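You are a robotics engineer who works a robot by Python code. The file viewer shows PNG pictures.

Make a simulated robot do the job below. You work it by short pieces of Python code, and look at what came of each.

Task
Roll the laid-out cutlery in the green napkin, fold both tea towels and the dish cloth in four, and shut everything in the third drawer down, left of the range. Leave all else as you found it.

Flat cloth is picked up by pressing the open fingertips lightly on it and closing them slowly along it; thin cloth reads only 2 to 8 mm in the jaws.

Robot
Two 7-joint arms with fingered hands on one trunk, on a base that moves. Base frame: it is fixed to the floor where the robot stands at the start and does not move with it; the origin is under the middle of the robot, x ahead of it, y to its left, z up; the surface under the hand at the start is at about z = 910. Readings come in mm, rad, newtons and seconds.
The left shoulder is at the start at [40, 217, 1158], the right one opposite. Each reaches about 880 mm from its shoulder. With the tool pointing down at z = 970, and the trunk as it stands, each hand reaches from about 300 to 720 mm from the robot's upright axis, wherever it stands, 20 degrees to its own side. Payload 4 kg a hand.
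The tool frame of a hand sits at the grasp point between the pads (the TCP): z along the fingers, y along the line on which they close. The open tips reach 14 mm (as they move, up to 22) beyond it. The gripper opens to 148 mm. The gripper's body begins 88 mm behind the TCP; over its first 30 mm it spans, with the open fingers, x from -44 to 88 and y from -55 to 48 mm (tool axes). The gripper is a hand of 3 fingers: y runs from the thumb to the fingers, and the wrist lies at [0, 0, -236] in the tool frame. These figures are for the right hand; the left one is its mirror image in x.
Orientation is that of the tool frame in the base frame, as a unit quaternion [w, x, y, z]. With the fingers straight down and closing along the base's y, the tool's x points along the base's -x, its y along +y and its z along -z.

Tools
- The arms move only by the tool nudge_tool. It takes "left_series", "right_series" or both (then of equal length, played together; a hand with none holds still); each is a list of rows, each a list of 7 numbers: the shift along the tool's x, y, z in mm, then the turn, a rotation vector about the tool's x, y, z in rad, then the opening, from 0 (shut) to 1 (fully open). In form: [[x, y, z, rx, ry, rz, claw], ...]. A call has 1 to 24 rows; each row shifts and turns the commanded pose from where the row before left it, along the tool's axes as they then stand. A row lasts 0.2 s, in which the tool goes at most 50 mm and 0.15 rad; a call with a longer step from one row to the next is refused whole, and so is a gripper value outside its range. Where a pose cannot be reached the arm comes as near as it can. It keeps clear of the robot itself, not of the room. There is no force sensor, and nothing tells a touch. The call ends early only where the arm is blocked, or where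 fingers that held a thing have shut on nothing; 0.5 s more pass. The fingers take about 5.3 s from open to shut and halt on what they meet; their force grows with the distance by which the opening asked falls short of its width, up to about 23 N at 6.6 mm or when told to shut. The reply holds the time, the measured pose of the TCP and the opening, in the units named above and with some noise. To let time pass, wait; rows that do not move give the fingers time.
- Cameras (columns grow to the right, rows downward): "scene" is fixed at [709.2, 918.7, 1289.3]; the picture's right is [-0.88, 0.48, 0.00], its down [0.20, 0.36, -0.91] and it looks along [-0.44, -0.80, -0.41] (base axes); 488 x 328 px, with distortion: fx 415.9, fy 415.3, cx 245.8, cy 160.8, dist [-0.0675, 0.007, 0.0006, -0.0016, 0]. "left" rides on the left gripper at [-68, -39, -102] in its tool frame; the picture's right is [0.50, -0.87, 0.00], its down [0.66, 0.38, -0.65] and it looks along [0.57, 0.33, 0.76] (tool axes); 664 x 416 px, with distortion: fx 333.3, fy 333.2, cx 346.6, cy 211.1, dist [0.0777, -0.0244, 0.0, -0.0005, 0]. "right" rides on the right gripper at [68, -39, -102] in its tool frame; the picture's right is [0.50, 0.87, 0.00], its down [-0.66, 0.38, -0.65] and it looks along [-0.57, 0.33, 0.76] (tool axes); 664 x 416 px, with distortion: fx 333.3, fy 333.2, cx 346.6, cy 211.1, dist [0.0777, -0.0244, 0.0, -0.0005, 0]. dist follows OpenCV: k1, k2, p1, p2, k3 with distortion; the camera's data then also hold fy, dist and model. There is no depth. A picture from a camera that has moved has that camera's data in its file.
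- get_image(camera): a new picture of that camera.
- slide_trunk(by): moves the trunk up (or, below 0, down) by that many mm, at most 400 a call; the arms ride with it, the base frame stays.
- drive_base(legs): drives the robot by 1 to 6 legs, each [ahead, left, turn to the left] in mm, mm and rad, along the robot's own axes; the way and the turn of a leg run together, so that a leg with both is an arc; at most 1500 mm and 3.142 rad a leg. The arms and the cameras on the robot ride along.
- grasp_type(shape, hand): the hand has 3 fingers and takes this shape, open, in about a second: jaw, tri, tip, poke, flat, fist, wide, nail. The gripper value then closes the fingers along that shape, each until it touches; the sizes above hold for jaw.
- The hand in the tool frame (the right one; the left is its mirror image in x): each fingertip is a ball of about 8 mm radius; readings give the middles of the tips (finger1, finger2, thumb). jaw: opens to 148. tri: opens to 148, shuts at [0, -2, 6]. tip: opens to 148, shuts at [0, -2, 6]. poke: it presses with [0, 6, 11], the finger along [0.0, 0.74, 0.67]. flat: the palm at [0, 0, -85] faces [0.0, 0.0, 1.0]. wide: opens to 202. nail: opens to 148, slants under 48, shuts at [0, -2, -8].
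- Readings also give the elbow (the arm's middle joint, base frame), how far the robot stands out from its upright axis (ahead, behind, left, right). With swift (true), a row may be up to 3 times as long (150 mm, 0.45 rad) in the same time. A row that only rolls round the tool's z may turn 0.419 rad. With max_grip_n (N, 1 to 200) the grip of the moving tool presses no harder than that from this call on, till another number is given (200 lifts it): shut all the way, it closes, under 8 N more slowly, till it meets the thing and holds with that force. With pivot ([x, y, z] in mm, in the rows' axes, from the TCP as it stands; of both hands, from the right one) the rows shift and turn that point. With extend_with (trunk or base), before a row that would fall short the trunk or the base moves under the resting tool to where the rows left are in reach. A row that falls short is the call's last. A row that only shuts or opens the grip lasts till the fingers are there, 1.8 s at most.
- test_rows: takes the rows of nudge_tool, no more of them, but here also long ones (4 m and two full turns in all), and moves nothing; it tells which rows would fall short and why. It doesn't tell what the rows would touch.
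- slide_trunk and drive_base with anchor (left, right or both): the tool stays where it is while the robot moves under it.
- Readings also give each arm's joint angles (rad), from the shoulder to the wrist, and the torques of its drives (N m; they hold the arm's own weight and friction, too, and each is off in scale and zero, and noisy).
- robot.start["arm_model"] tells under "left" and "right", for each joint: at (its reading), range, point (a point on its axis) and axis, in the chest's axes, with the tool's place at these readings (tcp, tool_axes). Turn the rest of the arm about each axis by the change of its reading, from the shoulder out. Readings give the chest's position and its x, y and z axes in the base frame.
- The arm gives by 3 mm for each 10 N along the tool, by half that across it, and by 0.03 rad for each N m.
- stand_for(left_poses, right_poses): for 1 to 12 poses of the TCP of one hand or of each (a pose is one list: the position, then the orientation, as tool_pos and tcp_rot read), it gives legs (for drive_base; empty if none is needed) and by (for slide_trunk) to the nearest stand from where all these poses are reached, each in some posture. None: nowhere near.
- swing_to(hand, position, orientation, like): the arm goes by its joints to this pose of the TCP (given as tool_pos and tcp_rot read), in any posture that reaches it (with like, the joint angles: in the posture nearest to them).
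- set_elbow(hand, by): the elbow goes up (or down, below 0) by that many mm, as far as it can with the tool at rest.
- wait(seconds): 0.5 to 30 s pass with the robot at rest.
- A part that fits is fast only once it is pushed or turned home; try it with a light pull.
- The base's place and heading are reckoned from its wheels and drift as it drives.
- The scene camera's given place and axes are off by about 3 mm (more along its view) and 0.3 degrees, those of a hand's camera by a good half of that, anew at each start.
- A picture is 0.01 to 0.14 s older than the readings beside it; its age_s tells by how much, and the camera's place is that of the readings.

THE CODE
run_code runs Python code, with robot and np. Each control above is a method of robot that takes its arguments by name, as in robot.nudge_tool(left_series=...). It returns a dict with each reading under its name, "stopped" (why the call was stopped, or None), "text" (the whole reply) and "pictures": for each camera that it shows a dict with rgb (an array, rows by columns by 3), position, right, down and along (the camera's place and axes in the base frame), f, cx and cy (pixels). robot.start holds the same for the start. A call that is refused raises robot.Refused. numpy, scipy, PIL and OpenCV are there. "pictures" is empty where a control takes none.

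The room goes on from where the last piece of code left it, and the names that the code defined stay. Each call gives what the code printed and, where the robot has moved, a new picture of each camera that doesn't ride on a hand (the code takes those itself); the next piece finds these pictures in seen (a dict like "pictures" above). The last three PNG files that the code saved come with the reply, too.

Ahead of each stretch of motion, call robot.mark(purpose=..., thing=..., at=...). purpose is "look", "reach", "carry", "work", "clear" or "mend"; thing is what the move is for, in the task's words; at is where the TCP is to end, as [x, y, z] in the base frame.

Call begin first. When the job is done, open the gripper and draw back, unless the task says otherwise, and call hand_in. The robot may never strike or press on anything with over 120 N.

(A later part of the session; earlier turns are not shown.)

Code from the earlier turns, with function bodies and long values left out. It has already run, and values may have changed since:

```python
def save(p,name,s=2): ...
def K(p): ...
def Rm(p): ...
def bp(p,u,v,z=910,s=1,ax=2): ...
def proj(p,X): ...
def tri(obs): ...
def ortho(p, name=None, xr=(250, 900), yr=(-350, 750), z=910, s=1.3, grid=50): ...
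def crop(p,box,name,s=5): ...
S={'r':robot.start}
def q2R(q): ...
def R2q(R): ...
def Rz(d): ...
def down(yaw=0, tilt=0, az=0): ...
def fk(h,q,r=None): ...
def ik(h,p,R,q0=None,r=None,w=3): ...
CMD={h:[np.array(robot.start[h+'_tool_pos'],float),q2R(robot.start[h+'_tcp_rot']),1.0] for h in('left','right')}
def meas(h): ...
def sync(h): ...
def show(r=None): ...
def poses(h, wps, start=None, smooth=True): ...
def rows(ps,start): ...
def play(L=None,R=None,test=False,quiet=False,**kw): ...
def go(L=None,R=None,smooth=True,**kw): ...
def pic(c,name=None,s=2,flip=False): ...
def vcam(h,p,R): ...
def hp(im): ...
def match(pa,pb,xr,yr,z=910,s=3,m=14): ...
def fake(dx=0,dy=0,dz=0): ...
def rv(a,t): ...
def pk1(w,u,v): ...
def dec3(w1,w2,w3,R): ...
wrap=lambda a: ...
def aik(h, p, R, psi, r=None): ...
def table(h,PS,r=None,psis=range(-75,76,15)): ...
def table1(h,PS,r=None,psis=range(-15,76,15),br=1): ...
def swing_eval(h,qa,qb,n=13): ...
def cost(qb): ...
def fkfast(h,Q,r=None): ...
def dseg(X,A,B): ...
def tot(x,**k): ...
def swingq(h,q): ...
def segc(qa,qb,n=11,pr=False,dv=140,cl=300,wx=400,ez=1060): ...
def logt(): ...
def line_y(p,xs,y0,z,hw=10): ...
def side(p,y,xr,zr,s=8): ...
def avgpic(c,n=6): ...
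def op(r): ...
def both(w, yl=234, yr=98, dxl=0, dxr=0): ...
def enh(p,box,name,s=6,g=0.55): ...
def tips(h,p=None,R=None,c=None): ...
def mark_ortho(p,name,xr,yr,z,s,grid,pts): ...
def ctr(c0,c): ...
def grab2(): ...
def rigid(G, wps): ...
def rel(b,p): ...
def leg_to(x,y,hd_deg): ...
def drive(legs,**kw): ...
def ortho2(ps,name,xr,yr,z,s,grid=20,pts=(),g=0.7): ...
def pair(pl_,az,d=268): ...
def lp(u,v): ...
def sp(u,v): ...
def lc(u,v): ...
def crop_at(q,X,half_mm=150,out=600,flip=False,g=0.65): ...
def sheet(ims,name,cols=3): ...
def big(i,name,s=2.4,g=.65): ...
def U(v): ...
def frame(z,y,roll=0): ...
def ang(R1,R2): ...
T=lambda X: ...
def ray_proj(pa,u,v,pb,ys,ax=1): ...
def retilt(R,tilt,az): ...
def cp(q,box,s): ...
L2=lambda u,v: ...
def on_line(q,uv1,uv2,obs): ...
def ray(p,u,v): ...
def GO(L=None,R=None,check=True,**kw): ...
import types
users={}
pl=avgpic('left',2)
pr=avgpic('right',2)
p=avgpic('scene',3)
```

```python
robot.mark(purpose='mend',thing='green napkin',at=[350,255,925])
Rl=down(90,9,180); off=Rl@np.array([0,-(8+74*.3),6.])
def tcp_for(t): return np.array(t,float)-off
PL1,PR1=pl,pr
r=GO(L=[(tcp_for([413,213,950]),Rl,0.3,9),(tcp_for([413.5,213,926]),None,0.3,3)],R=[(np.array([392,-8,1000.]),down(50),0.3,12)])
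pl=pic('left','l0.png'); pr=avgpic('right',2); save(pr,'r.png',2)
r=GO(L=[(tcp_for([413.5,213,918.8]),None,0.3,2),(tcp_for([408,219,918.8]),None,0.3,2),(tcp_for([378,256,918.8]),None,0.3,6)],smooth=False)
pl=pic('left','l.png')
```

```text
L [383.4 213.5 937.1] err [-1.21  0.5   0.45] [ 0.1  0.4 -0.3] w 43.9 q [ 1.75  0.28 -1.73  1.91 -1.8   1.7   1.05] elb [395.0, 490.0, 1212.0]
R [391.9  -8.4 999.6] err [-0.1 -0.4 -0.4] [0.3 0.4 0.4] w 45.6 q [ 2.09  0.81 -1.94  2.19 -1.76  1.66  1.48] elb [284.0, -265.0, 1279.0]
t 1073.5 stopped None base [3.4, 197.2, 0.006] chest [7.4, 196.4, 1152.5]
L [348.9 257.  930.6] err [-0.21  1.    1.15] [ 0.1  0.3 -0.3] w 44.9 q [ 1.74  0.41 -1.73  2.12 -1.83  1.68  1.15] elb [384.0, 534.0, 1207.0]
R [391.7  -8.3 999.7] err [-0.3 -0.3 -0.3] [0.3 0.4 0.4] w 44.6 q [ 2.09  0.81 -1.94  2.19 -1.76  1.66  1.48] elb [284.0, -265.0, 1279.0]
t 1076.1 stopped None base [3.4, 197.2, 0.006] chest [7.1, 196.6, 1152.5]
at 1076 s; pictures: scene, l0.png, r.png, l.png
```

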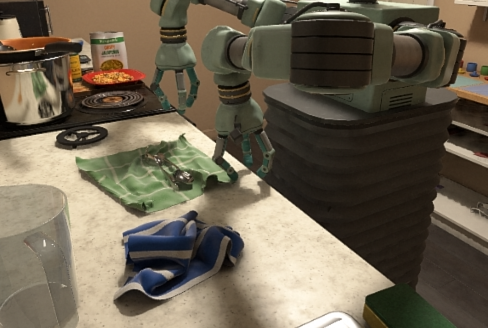

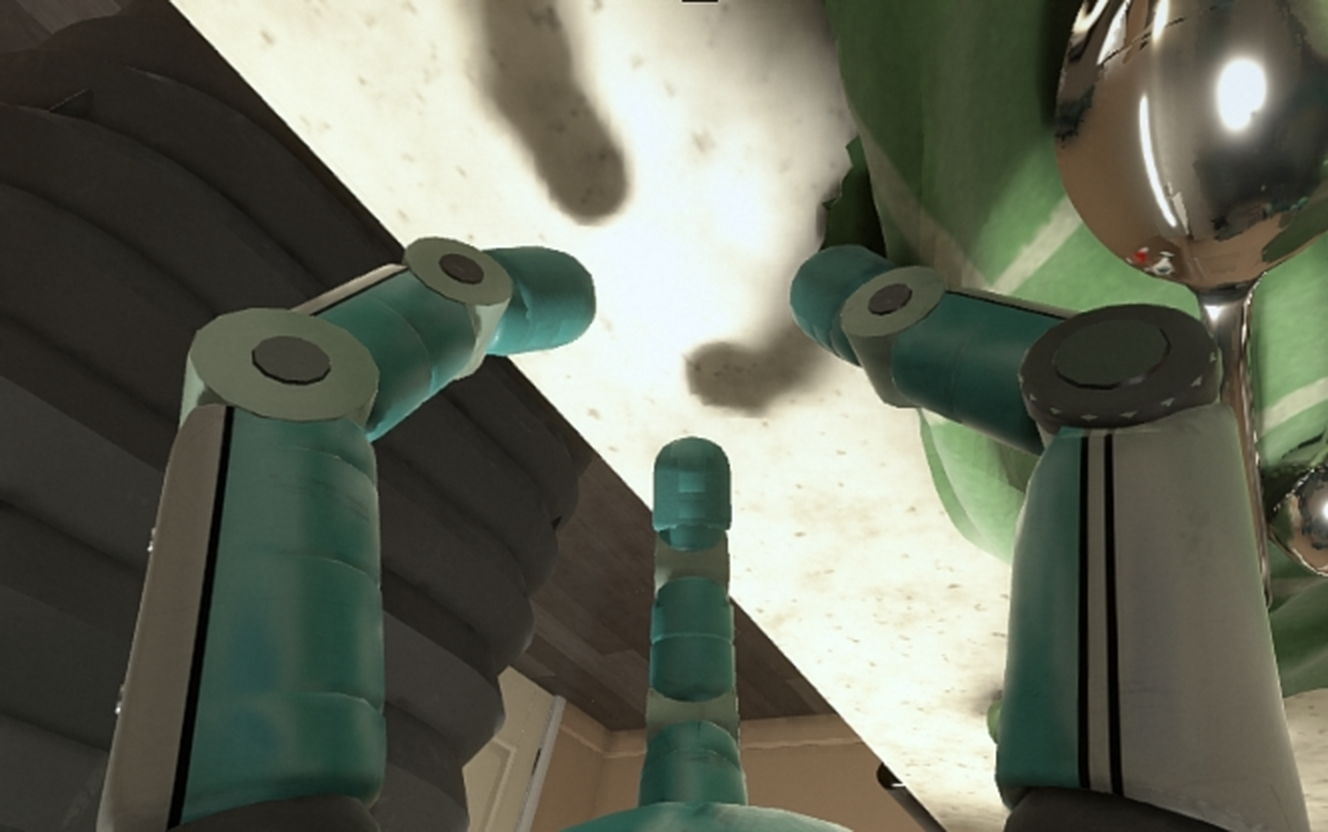

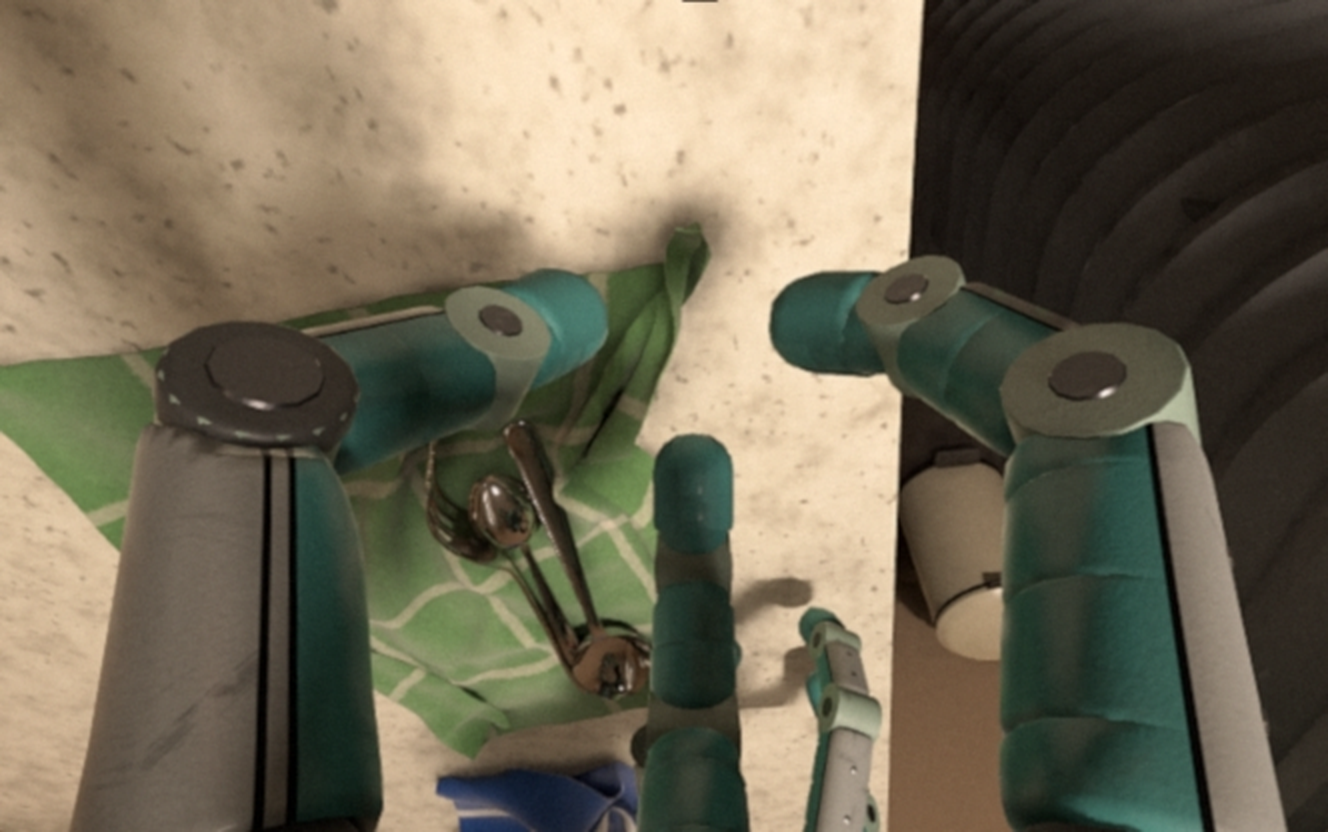

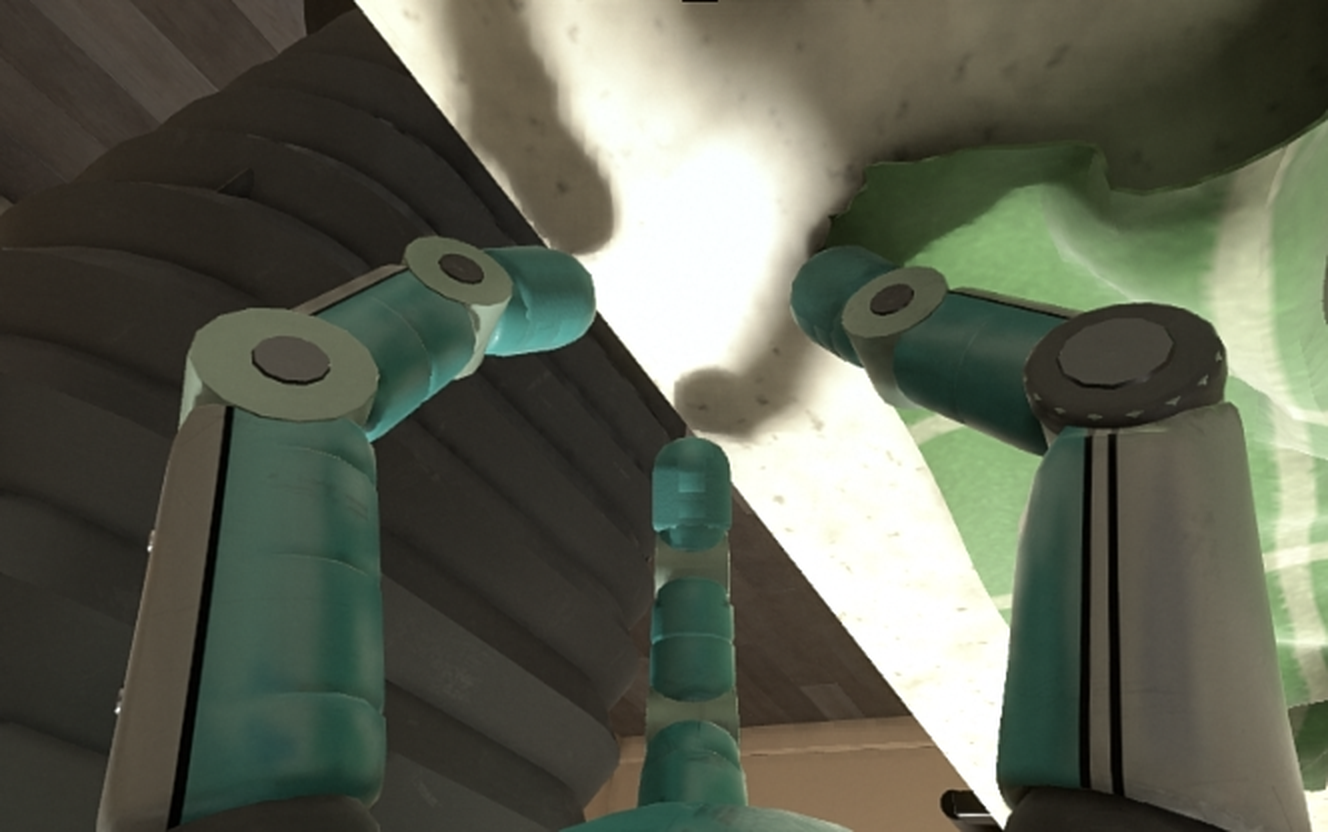

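```python
r=GO(L=[(CMD['left'][0]+[0,0,18],None,0.3,2),(np.array([398,262,990.]),down(110),0.36,6)])
pl=avgpic('left',2); save(pl,'l.png',2)
ortho2([pl],'o.png',(350,480),(150,310),916,7,grid=10)
ortho2([pr,PR1],'o2.png',(360,470),(-30,100),935,6,grid=10)
print(tri([(pr,688,228,2),(PL1,822,695,2)]))
p=avgpic('scene',3); enh(p,(140,115,250,215),'c.png',9,0.8)
```

```text
L [397.9 263.2 990.5] err [-0.1  1.2  0.5] [ 0.1  0.6 -0.3] w 52.8 q [ 1.87  0.43 -1.68  2.05 -1.86  1.76  1.39] elb [371.0, 541.0, 1252.0]
R [391.8  -8.2 999.7] err [-0.2 -0.2 -0.3] [0.3 0.4 0.4] w 44.6 q [ 2.09  0.81 -1.94  2.19 -1.76  1.66  1.48] elb [284.0, -265.0, 1279.0]
t 1078.4 stopped None base [3.4, 197.2, 0.006] chest [7.2, 196.7, 1152.5]
(array([394.1 ,  -6.69, 928.17]), [1.3, 1.3])
at 1078 s; pictures: scene, o.png, o2.png, c.png
```

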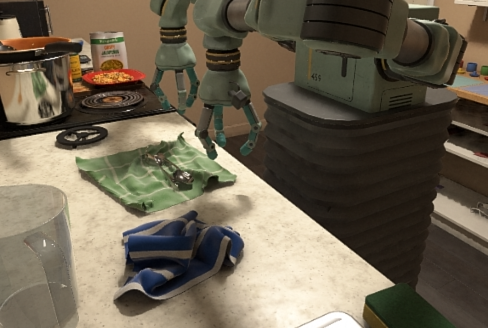

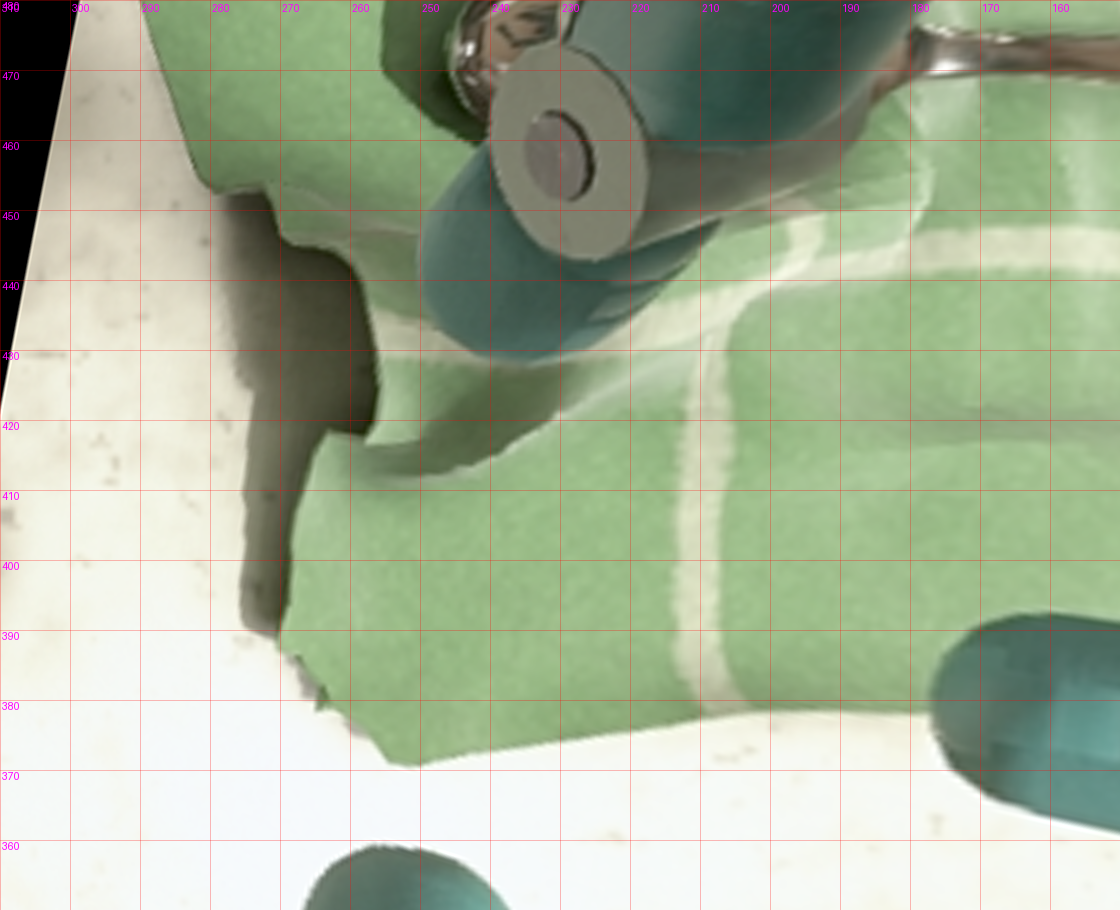

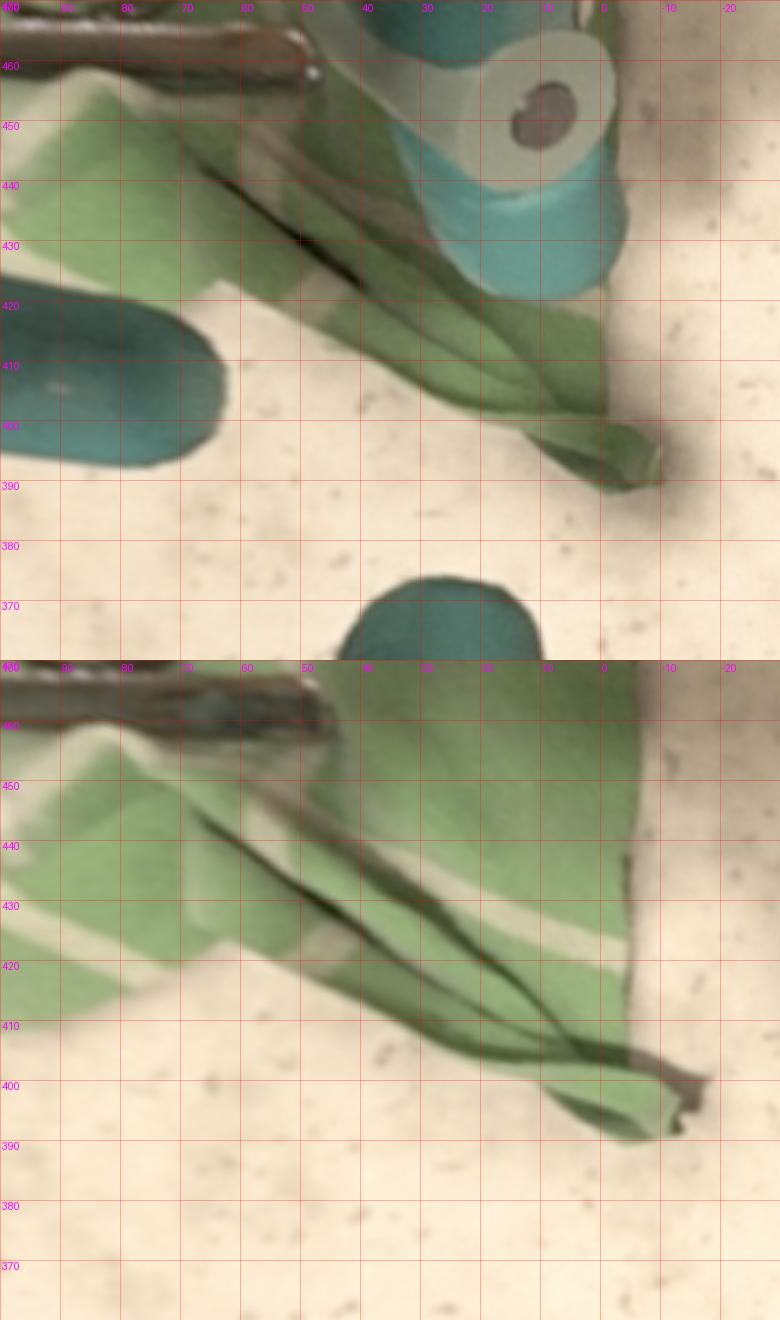

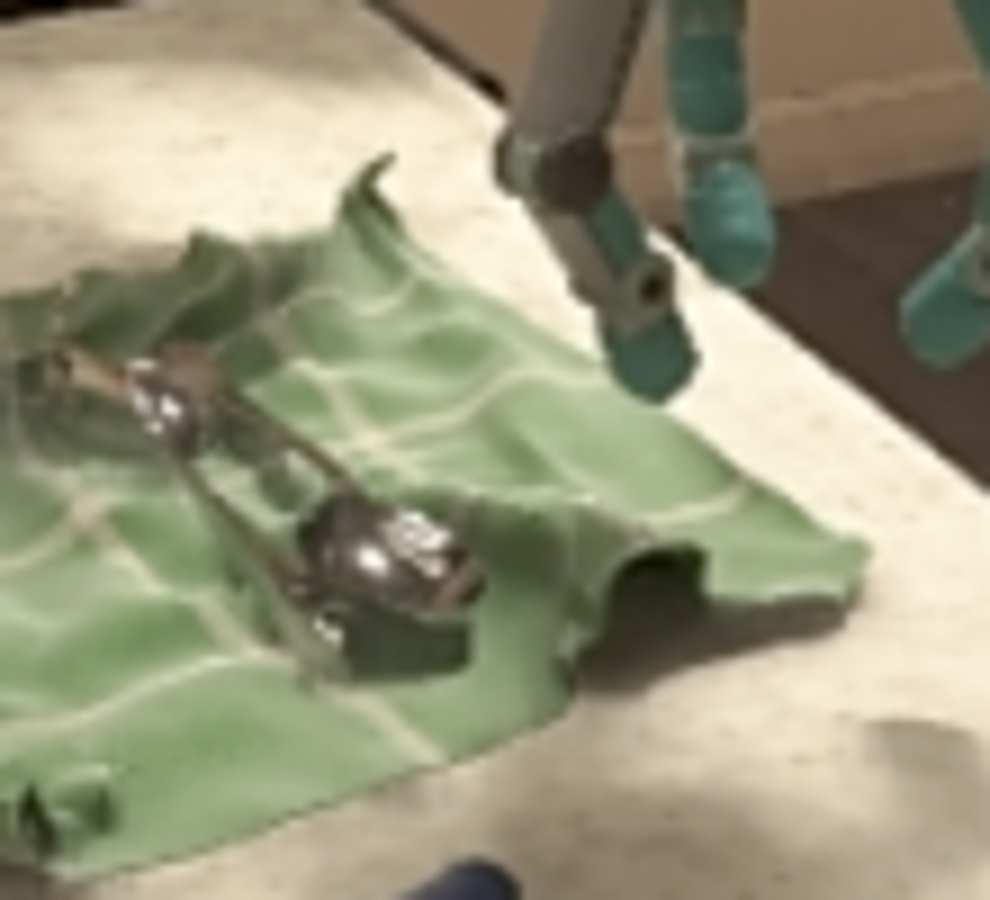

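```python
pr=avgpic('right',2); save(pr,'r.png',2)
ortho2([pr],'o2.png',(350,470),(-30,110),922,7,grid=10)
f=cp(p,(140,115),9)
print(bp(p,140+390/9,115+157/9,930,1))
```

```text
[379.36   4.81 930.  ]
at 1078 s; pictures: r.png, o2.png
```

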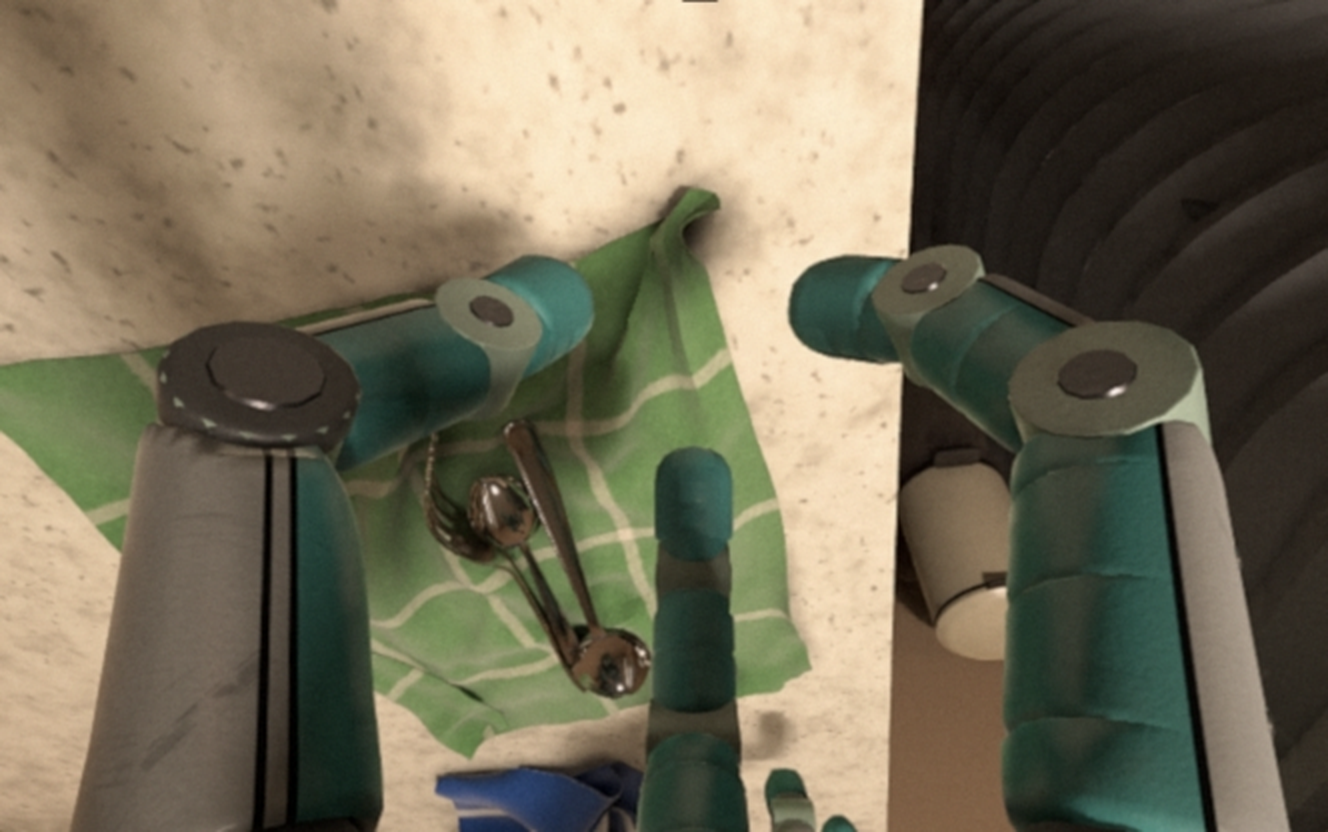

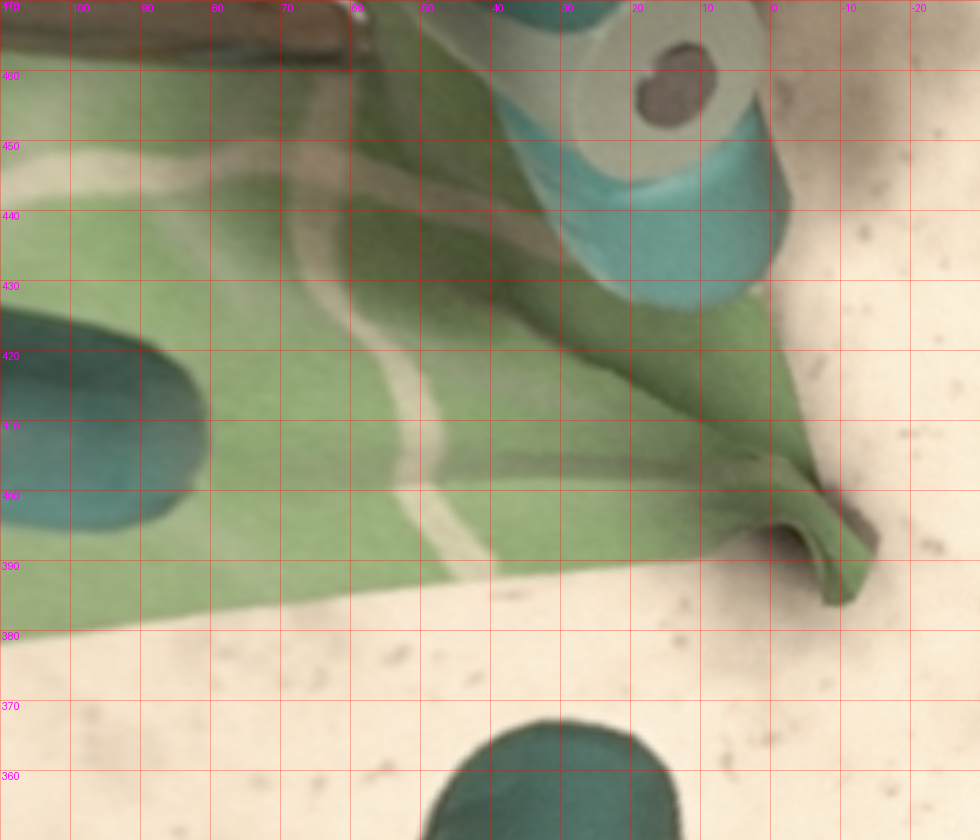

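```python
robot.mark(purpose='reach',thing='green napkin',at=[391,248,923])
pL=np.array([391,248,923.]); pR=np.array([397,0,925.])
r=GO(L=[(pL+[0,0,20],down(90),0.25,4),(pL,None,0.25,3),(None,None,0.03,7),(None,None,0.0,2)],R=[(pR+[0,0,25],down(55),0.22,4),(pR,None,0.22,3),(None,None,0.03,7),(None,None,0.0,2)],max_grip_n=16,smooth=False)
robot.mark(purpose='work',thing='green napkin',at=[515,277,945])
r=GO(L=[(np.array([392,262,950.]),None,0.0,4)],R=[(np.array([394,4,950.]),None,0.0,4)],max_grip_n=16)
pl=pic('left','l.png'); pr=pic('right','r.png')
p=avgpic('scene',2); enh(p,(120,105,250,215),'c.png',8,0.8)
```

```text
L [390.2 249.2 923.3] err [-0.8  1.2  0.3] [ 0.2  0.5 -0.4] w 14.4 q [ 1.76  0.38 -1.77  2.09 -1.97  1.64  1.18] elb [386.0, 524.0, 1213.0]
R [396.5   0.  925.2] err [-0.5  0.   0.2] [0.3 0.3 0.2] w 15.6 q [ 1.92  0.78 -1.99  2.21 -1.92  1.53  1.52] elb [309.0, -257.0, 1237.0]
t 1082.6 stopped None base [3.4, 197.2, 0.006] chest [7.3, 196.6, 1152.5]
L [391.2 262.6 949.9] err [-0.8  0.6 -0.1] [ 0.   0.5 -0.5] w 14.2 q [ 1.81  0.43 -1.75  2.1  -1.92  1.67  1.12] elb [377.0, 539.0, 1231.0]
R [393.3   4.9 950.2] err [-0.7  0.9  0.2] [0.4 0.3 0.2] w 15.4 q [ 1.97  0.78 -1.96  2.22 -1.87  1.57  1.51] elb [306.0, -255.0, 1251.0]
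t 1084.0 stopped None base [3.4, 197.2, 0.006] chest [7.3, 196.7, 1152.5]
at 1084 s; pictures: scene, l.png, r.png, c.png
```

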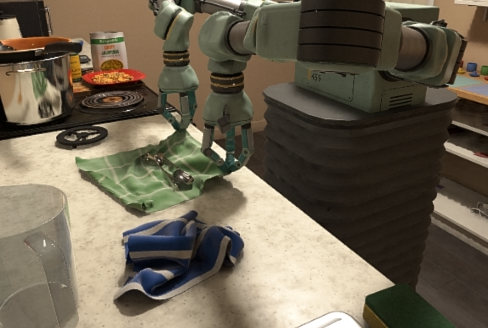

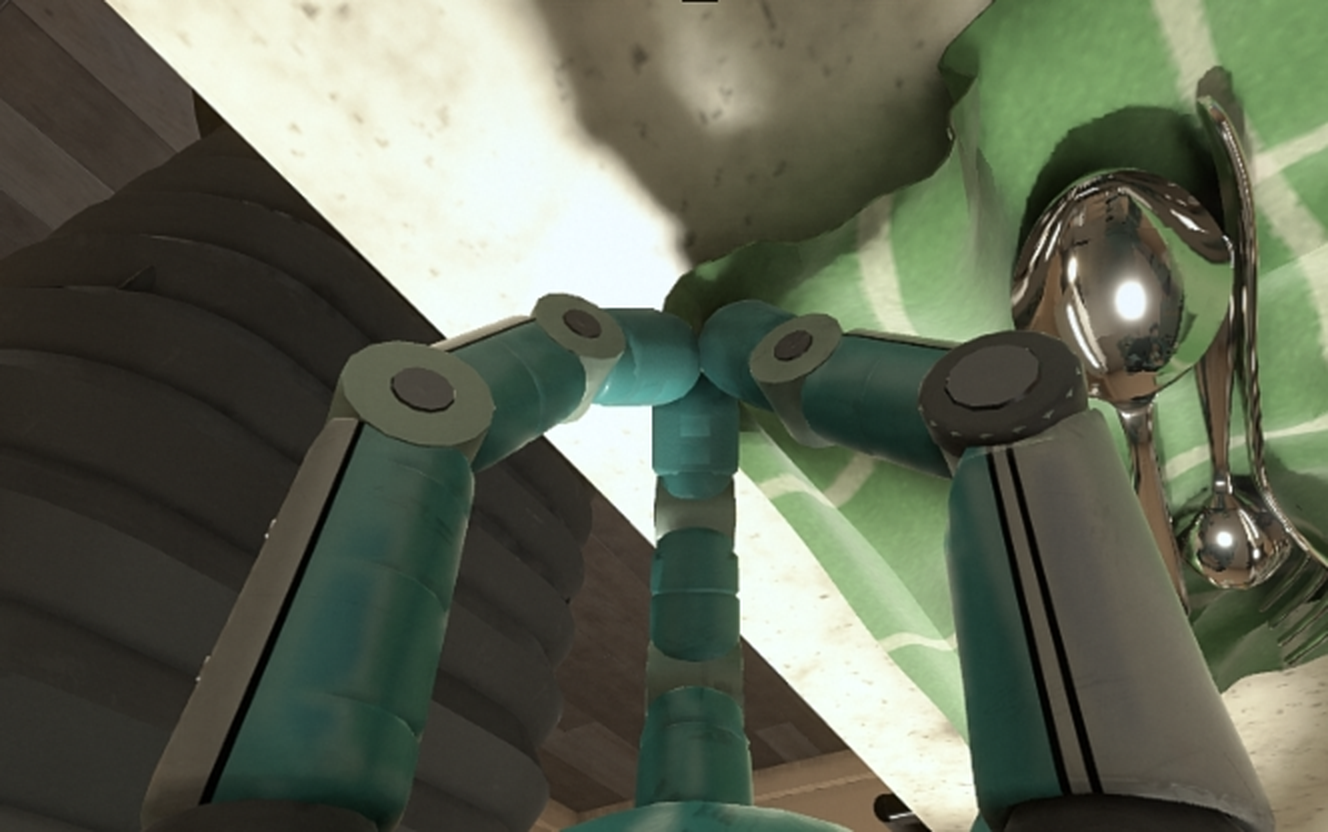

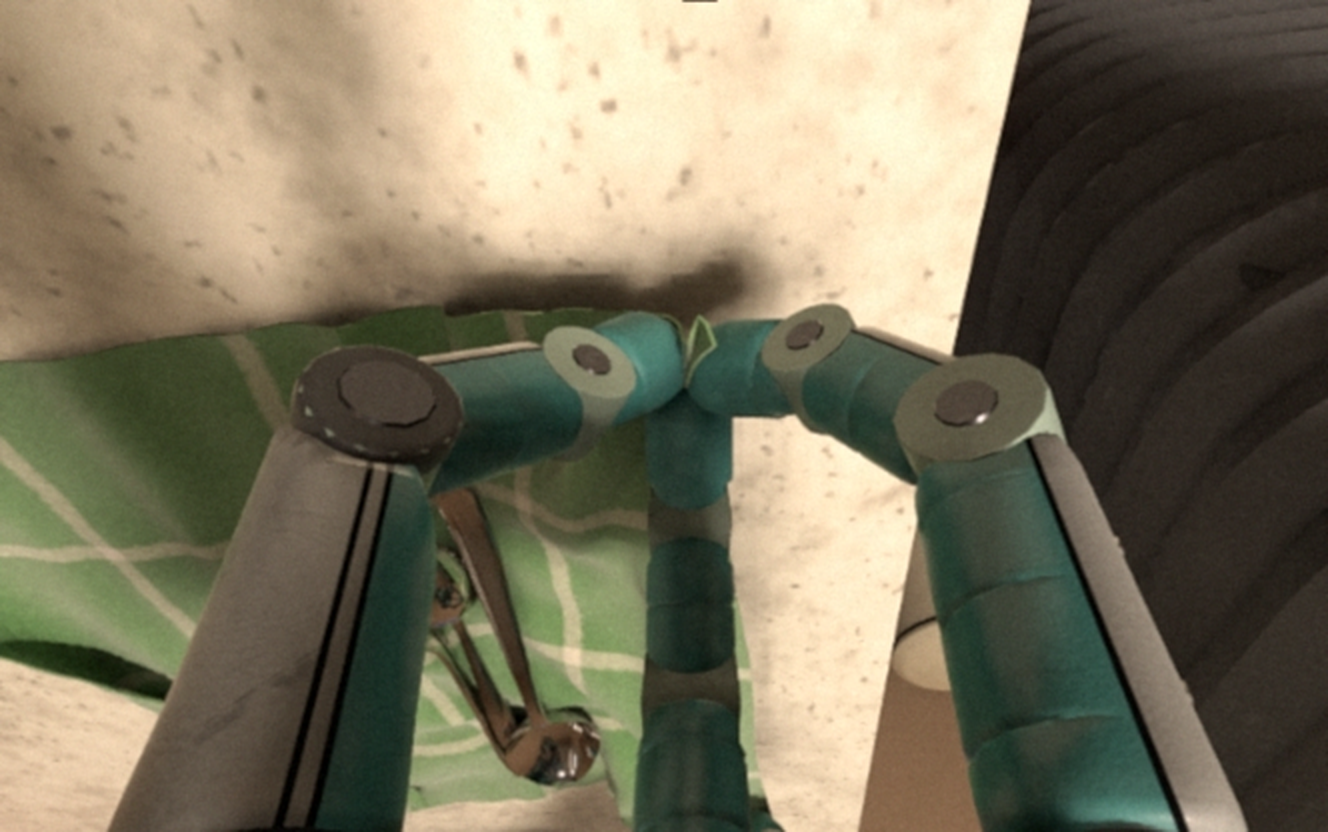

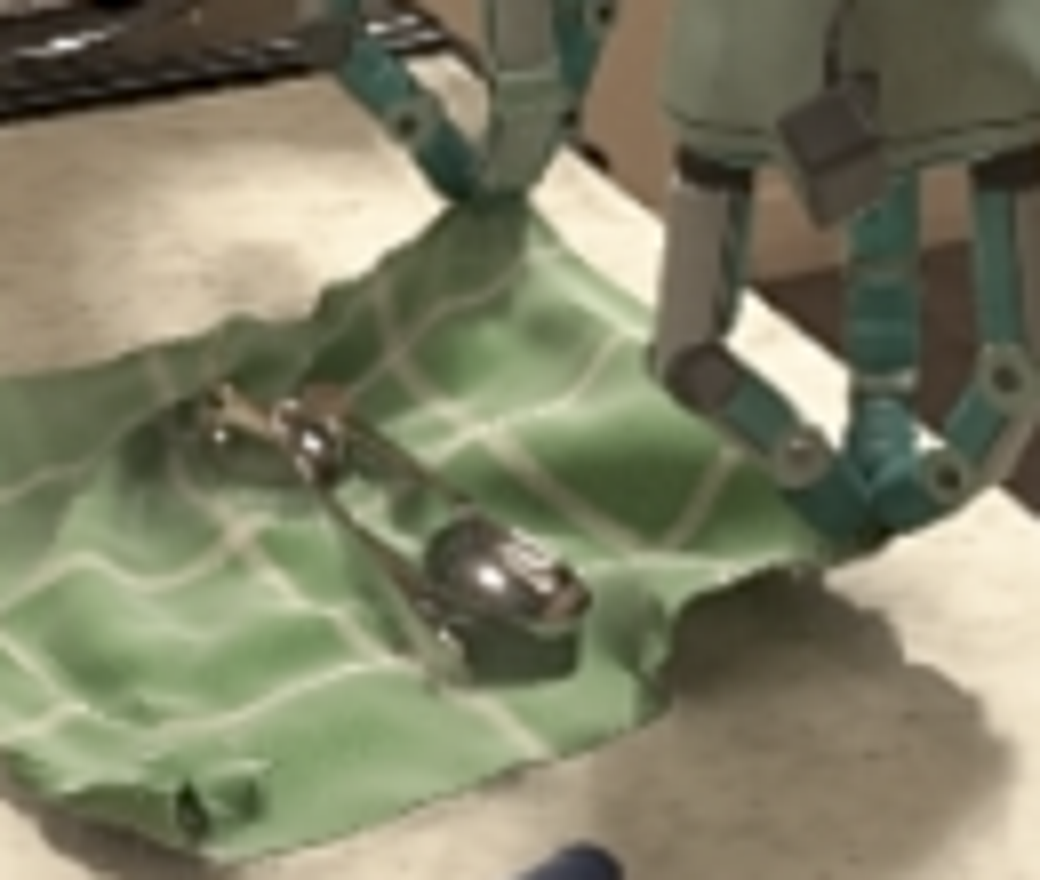

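```python
Lw=[];Rw=[]
for (x,z,n) in [(412,976,3),(450,992,3),(488,986,3),(514,966,3)]:
    Lw.append((np.array([x-2,276 if x>420 else 270,z+0.]),down(100),0.0,n)); Rw.append((np.array([x+2,15 if x>420 else 9,z+0.]),None,0.0,n))
r=GO(L=Lw,R=Rw,max_grip_n=16)
pl=pic('left','l.png'); pr=pic('right','r.png')
p=avgpic('scene',2); enh(p,(90,115,230,225),'c.png',8,0.8)
```

```text
L [511.5 275.3 965.4] err [-0.5 -0.7 -0.6] [-0.   0.5 -0.3] w 14.2 q [ 1.83  0.38 -1.8   1.63 -1.86  1.72  0.85] elb [380.9, 524.0, 1236.0]
R [515.5  17.1 967. ] err [-0.5  2.1  1. ] [0.5 0.1 0.4] w 15.1 q [ 1.95  0.6  -1.98  1.72 -1.76  1.6   1.15] elb [342.0, -202.0, 1259.0]
t 1086.8 stopped None base [3.4, 197.2, 0.006] chest [8.4, 196.9, 1152.5]
at 1087 s; pictures: scene, l.png, r.png, c.png
```

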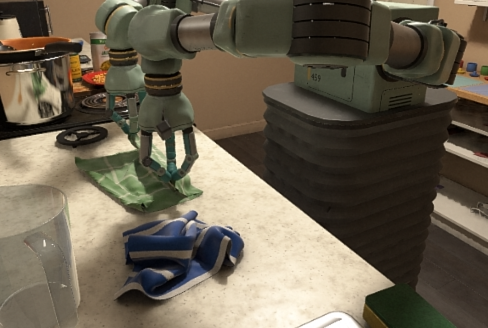

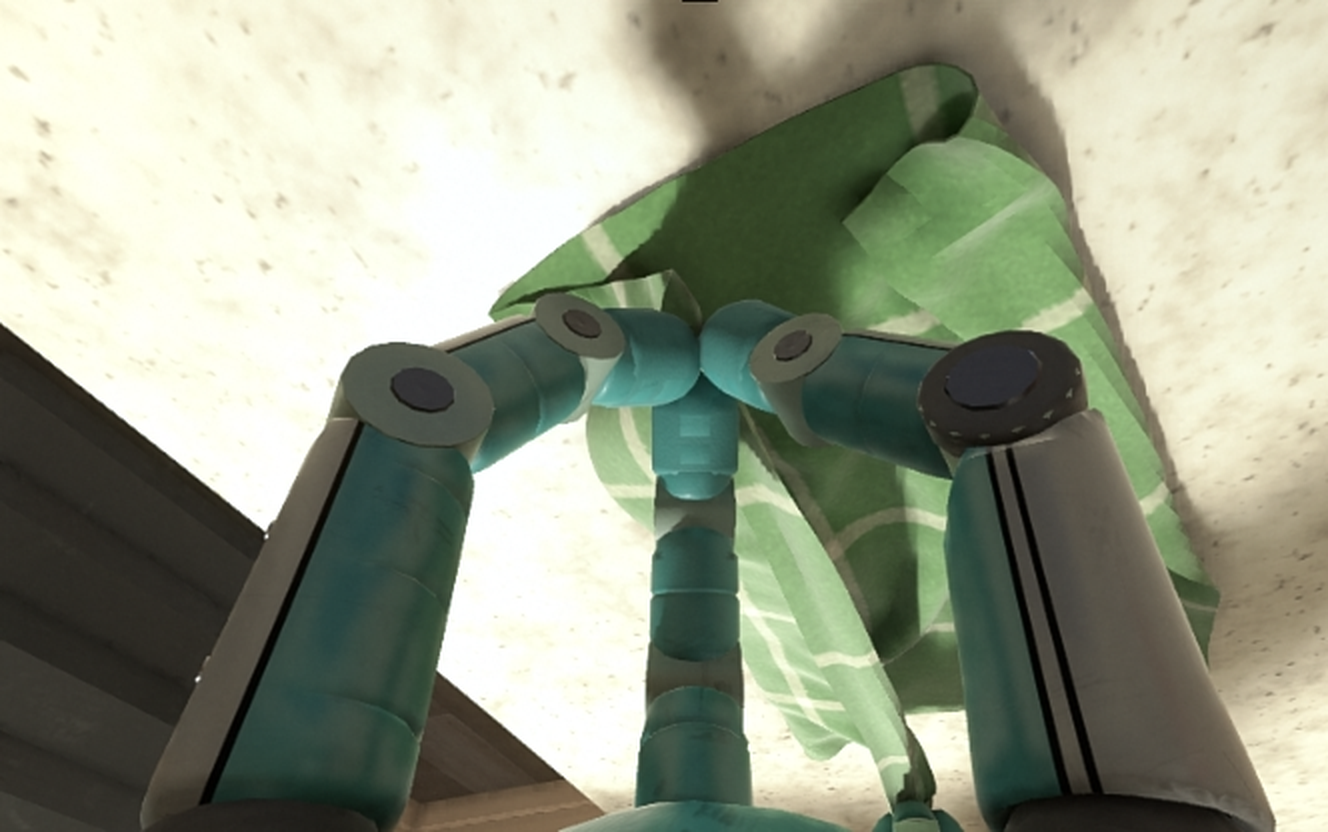

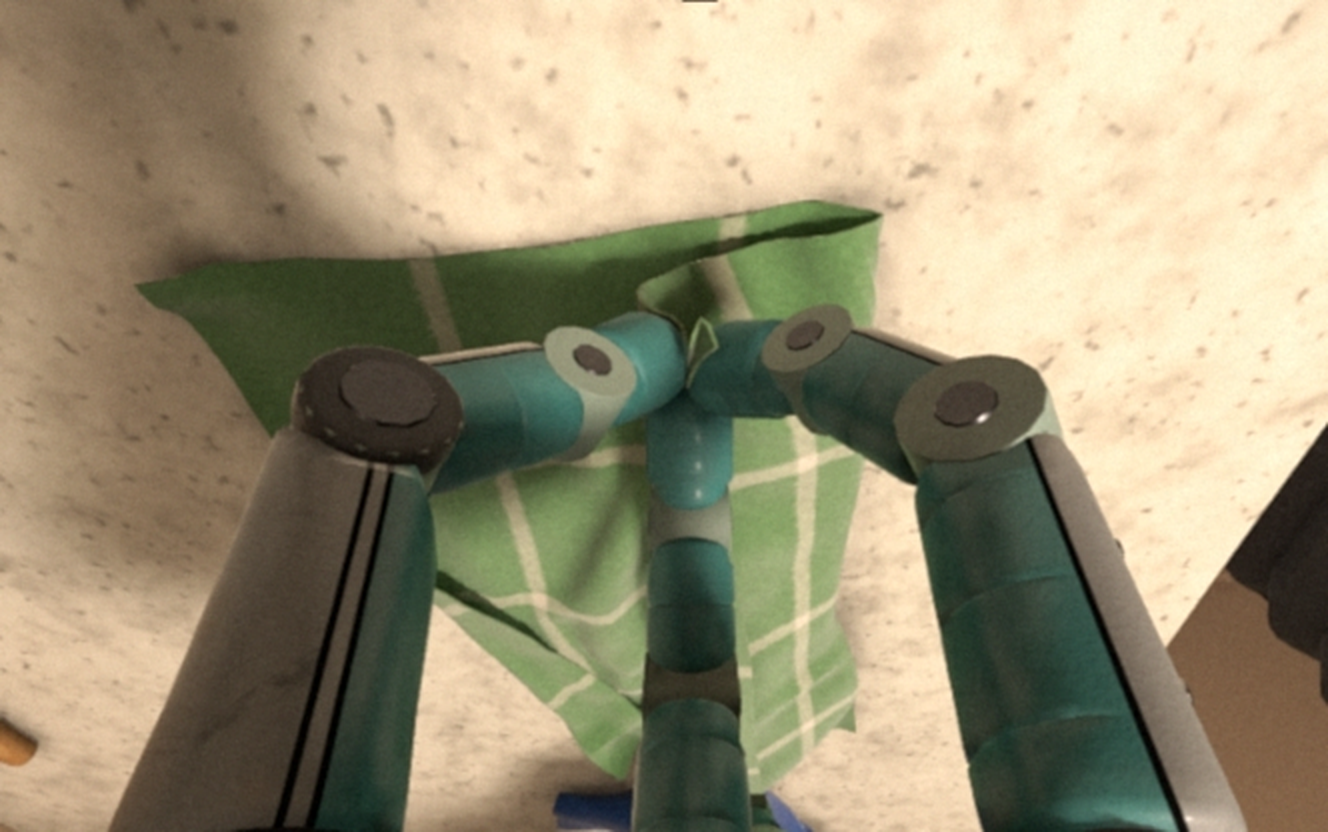

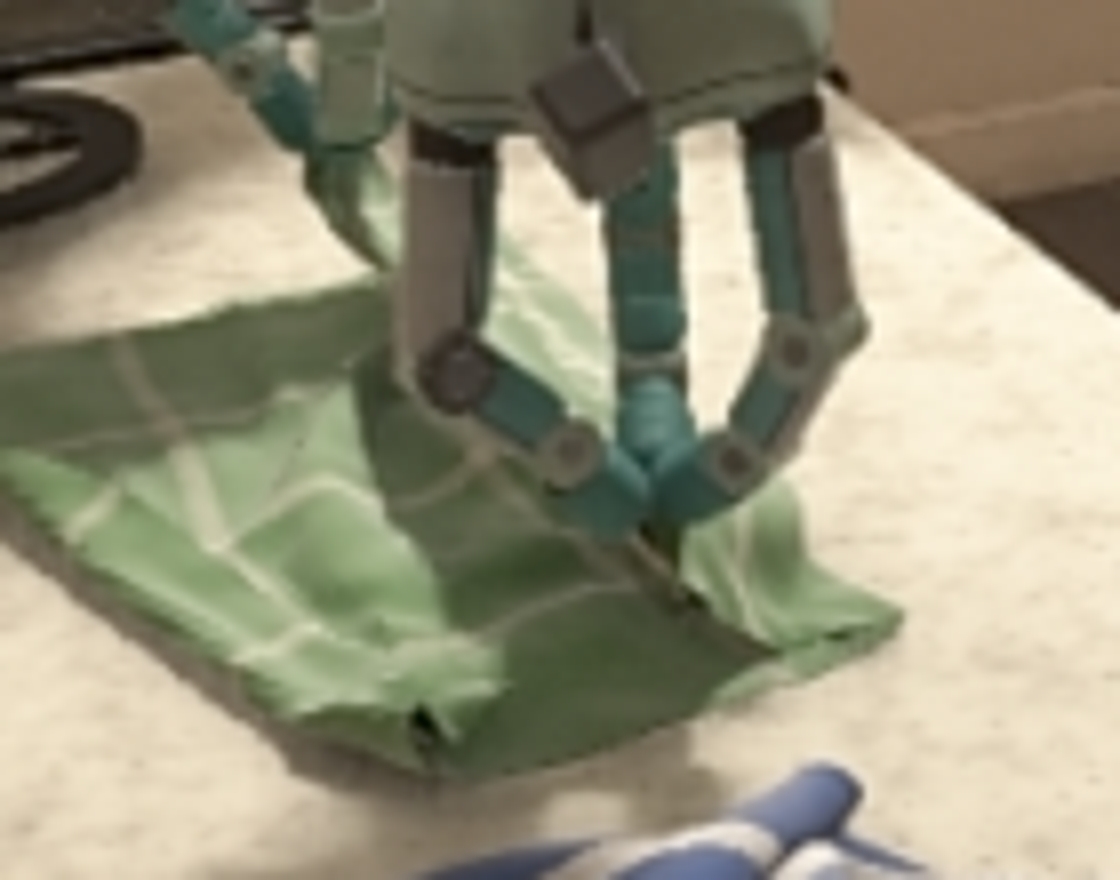

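```python
r=GO(L=[(np.array([524,276,950.]),None,0.0,2),(np.array([527,275,932.]),None,0.0,3)],R=[(np.array([528,16,950.]),None,0.0,2),(np.array([532,18,932.]),None,0.0,3)],max_grip_n=16)
r=GO(L=[(None,None,0.15,1),(np.array([528,278,955.]),None,0.2,2),(np.array([560,320,1015.]),down(110),0.6,5)],R=[(None,None,0.15,1),(np.array([533,15,955.]),None,0.2,2),(np.array([610,-20,1015.]),down(60),0.6,5)])
pl=avgpic('left',2); pr=avgpic('right',2)
ortho2([pl,pr],'o.png',(430,680),(-20,330),922,3.5)
p=avgpic('scene',3); enh(p,(60,120,220,230),'c.png',8,0.8); save(pl,'l.png',2)
```

```text
L [526.6 275.5 931.2] err [-0.4  0.5 -0.8] [ 0.   0.4 -0.3] w 14.2 q [ 1.76  0.36 -1.82  1.57 -1.89  1.67  0.83] elb [388.0, 517.0, 1214.0]
R [532.   19.5 931.7] err [ 0.   1.5 -0.3] [0.3 0.  0.3] w 15.1 q [ 1.87  0.57 -1.99  1.65 -1.79  1.55  1.15] elb [355.0, -192.0, 1237.0]
t 1088.3 stopped None base [3.4, 197.2, 0.006] chest [8.3, 196.9, 1152.5]
L [ 561.   319.9 1013.4] err [ 1.  -0.1 -1.6] [-0.1  0.6 -0.4] w 89.3 q [ 1.91  0.4  -1.83  1.4  -1.81  1.82  0.72] elb [372.0, 529.0, 1261.0]
R [ 610.   -16.7 1013.8] err [ 0.   3.3 -1.2] [0.1 0.1 0.3] w 89.0 q [ 1.97  0.46 -2.03  1.18 -1.68  1.75  0.6 ] elb [362.0, -156.0, 1271.0]
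t 1091.8 stopped None base [3.4, 197.2, 0.006] chest [8.6, 198.0, 1152.5]
at 1092 s; pictures: scene, o.png, c.png, l.png
```

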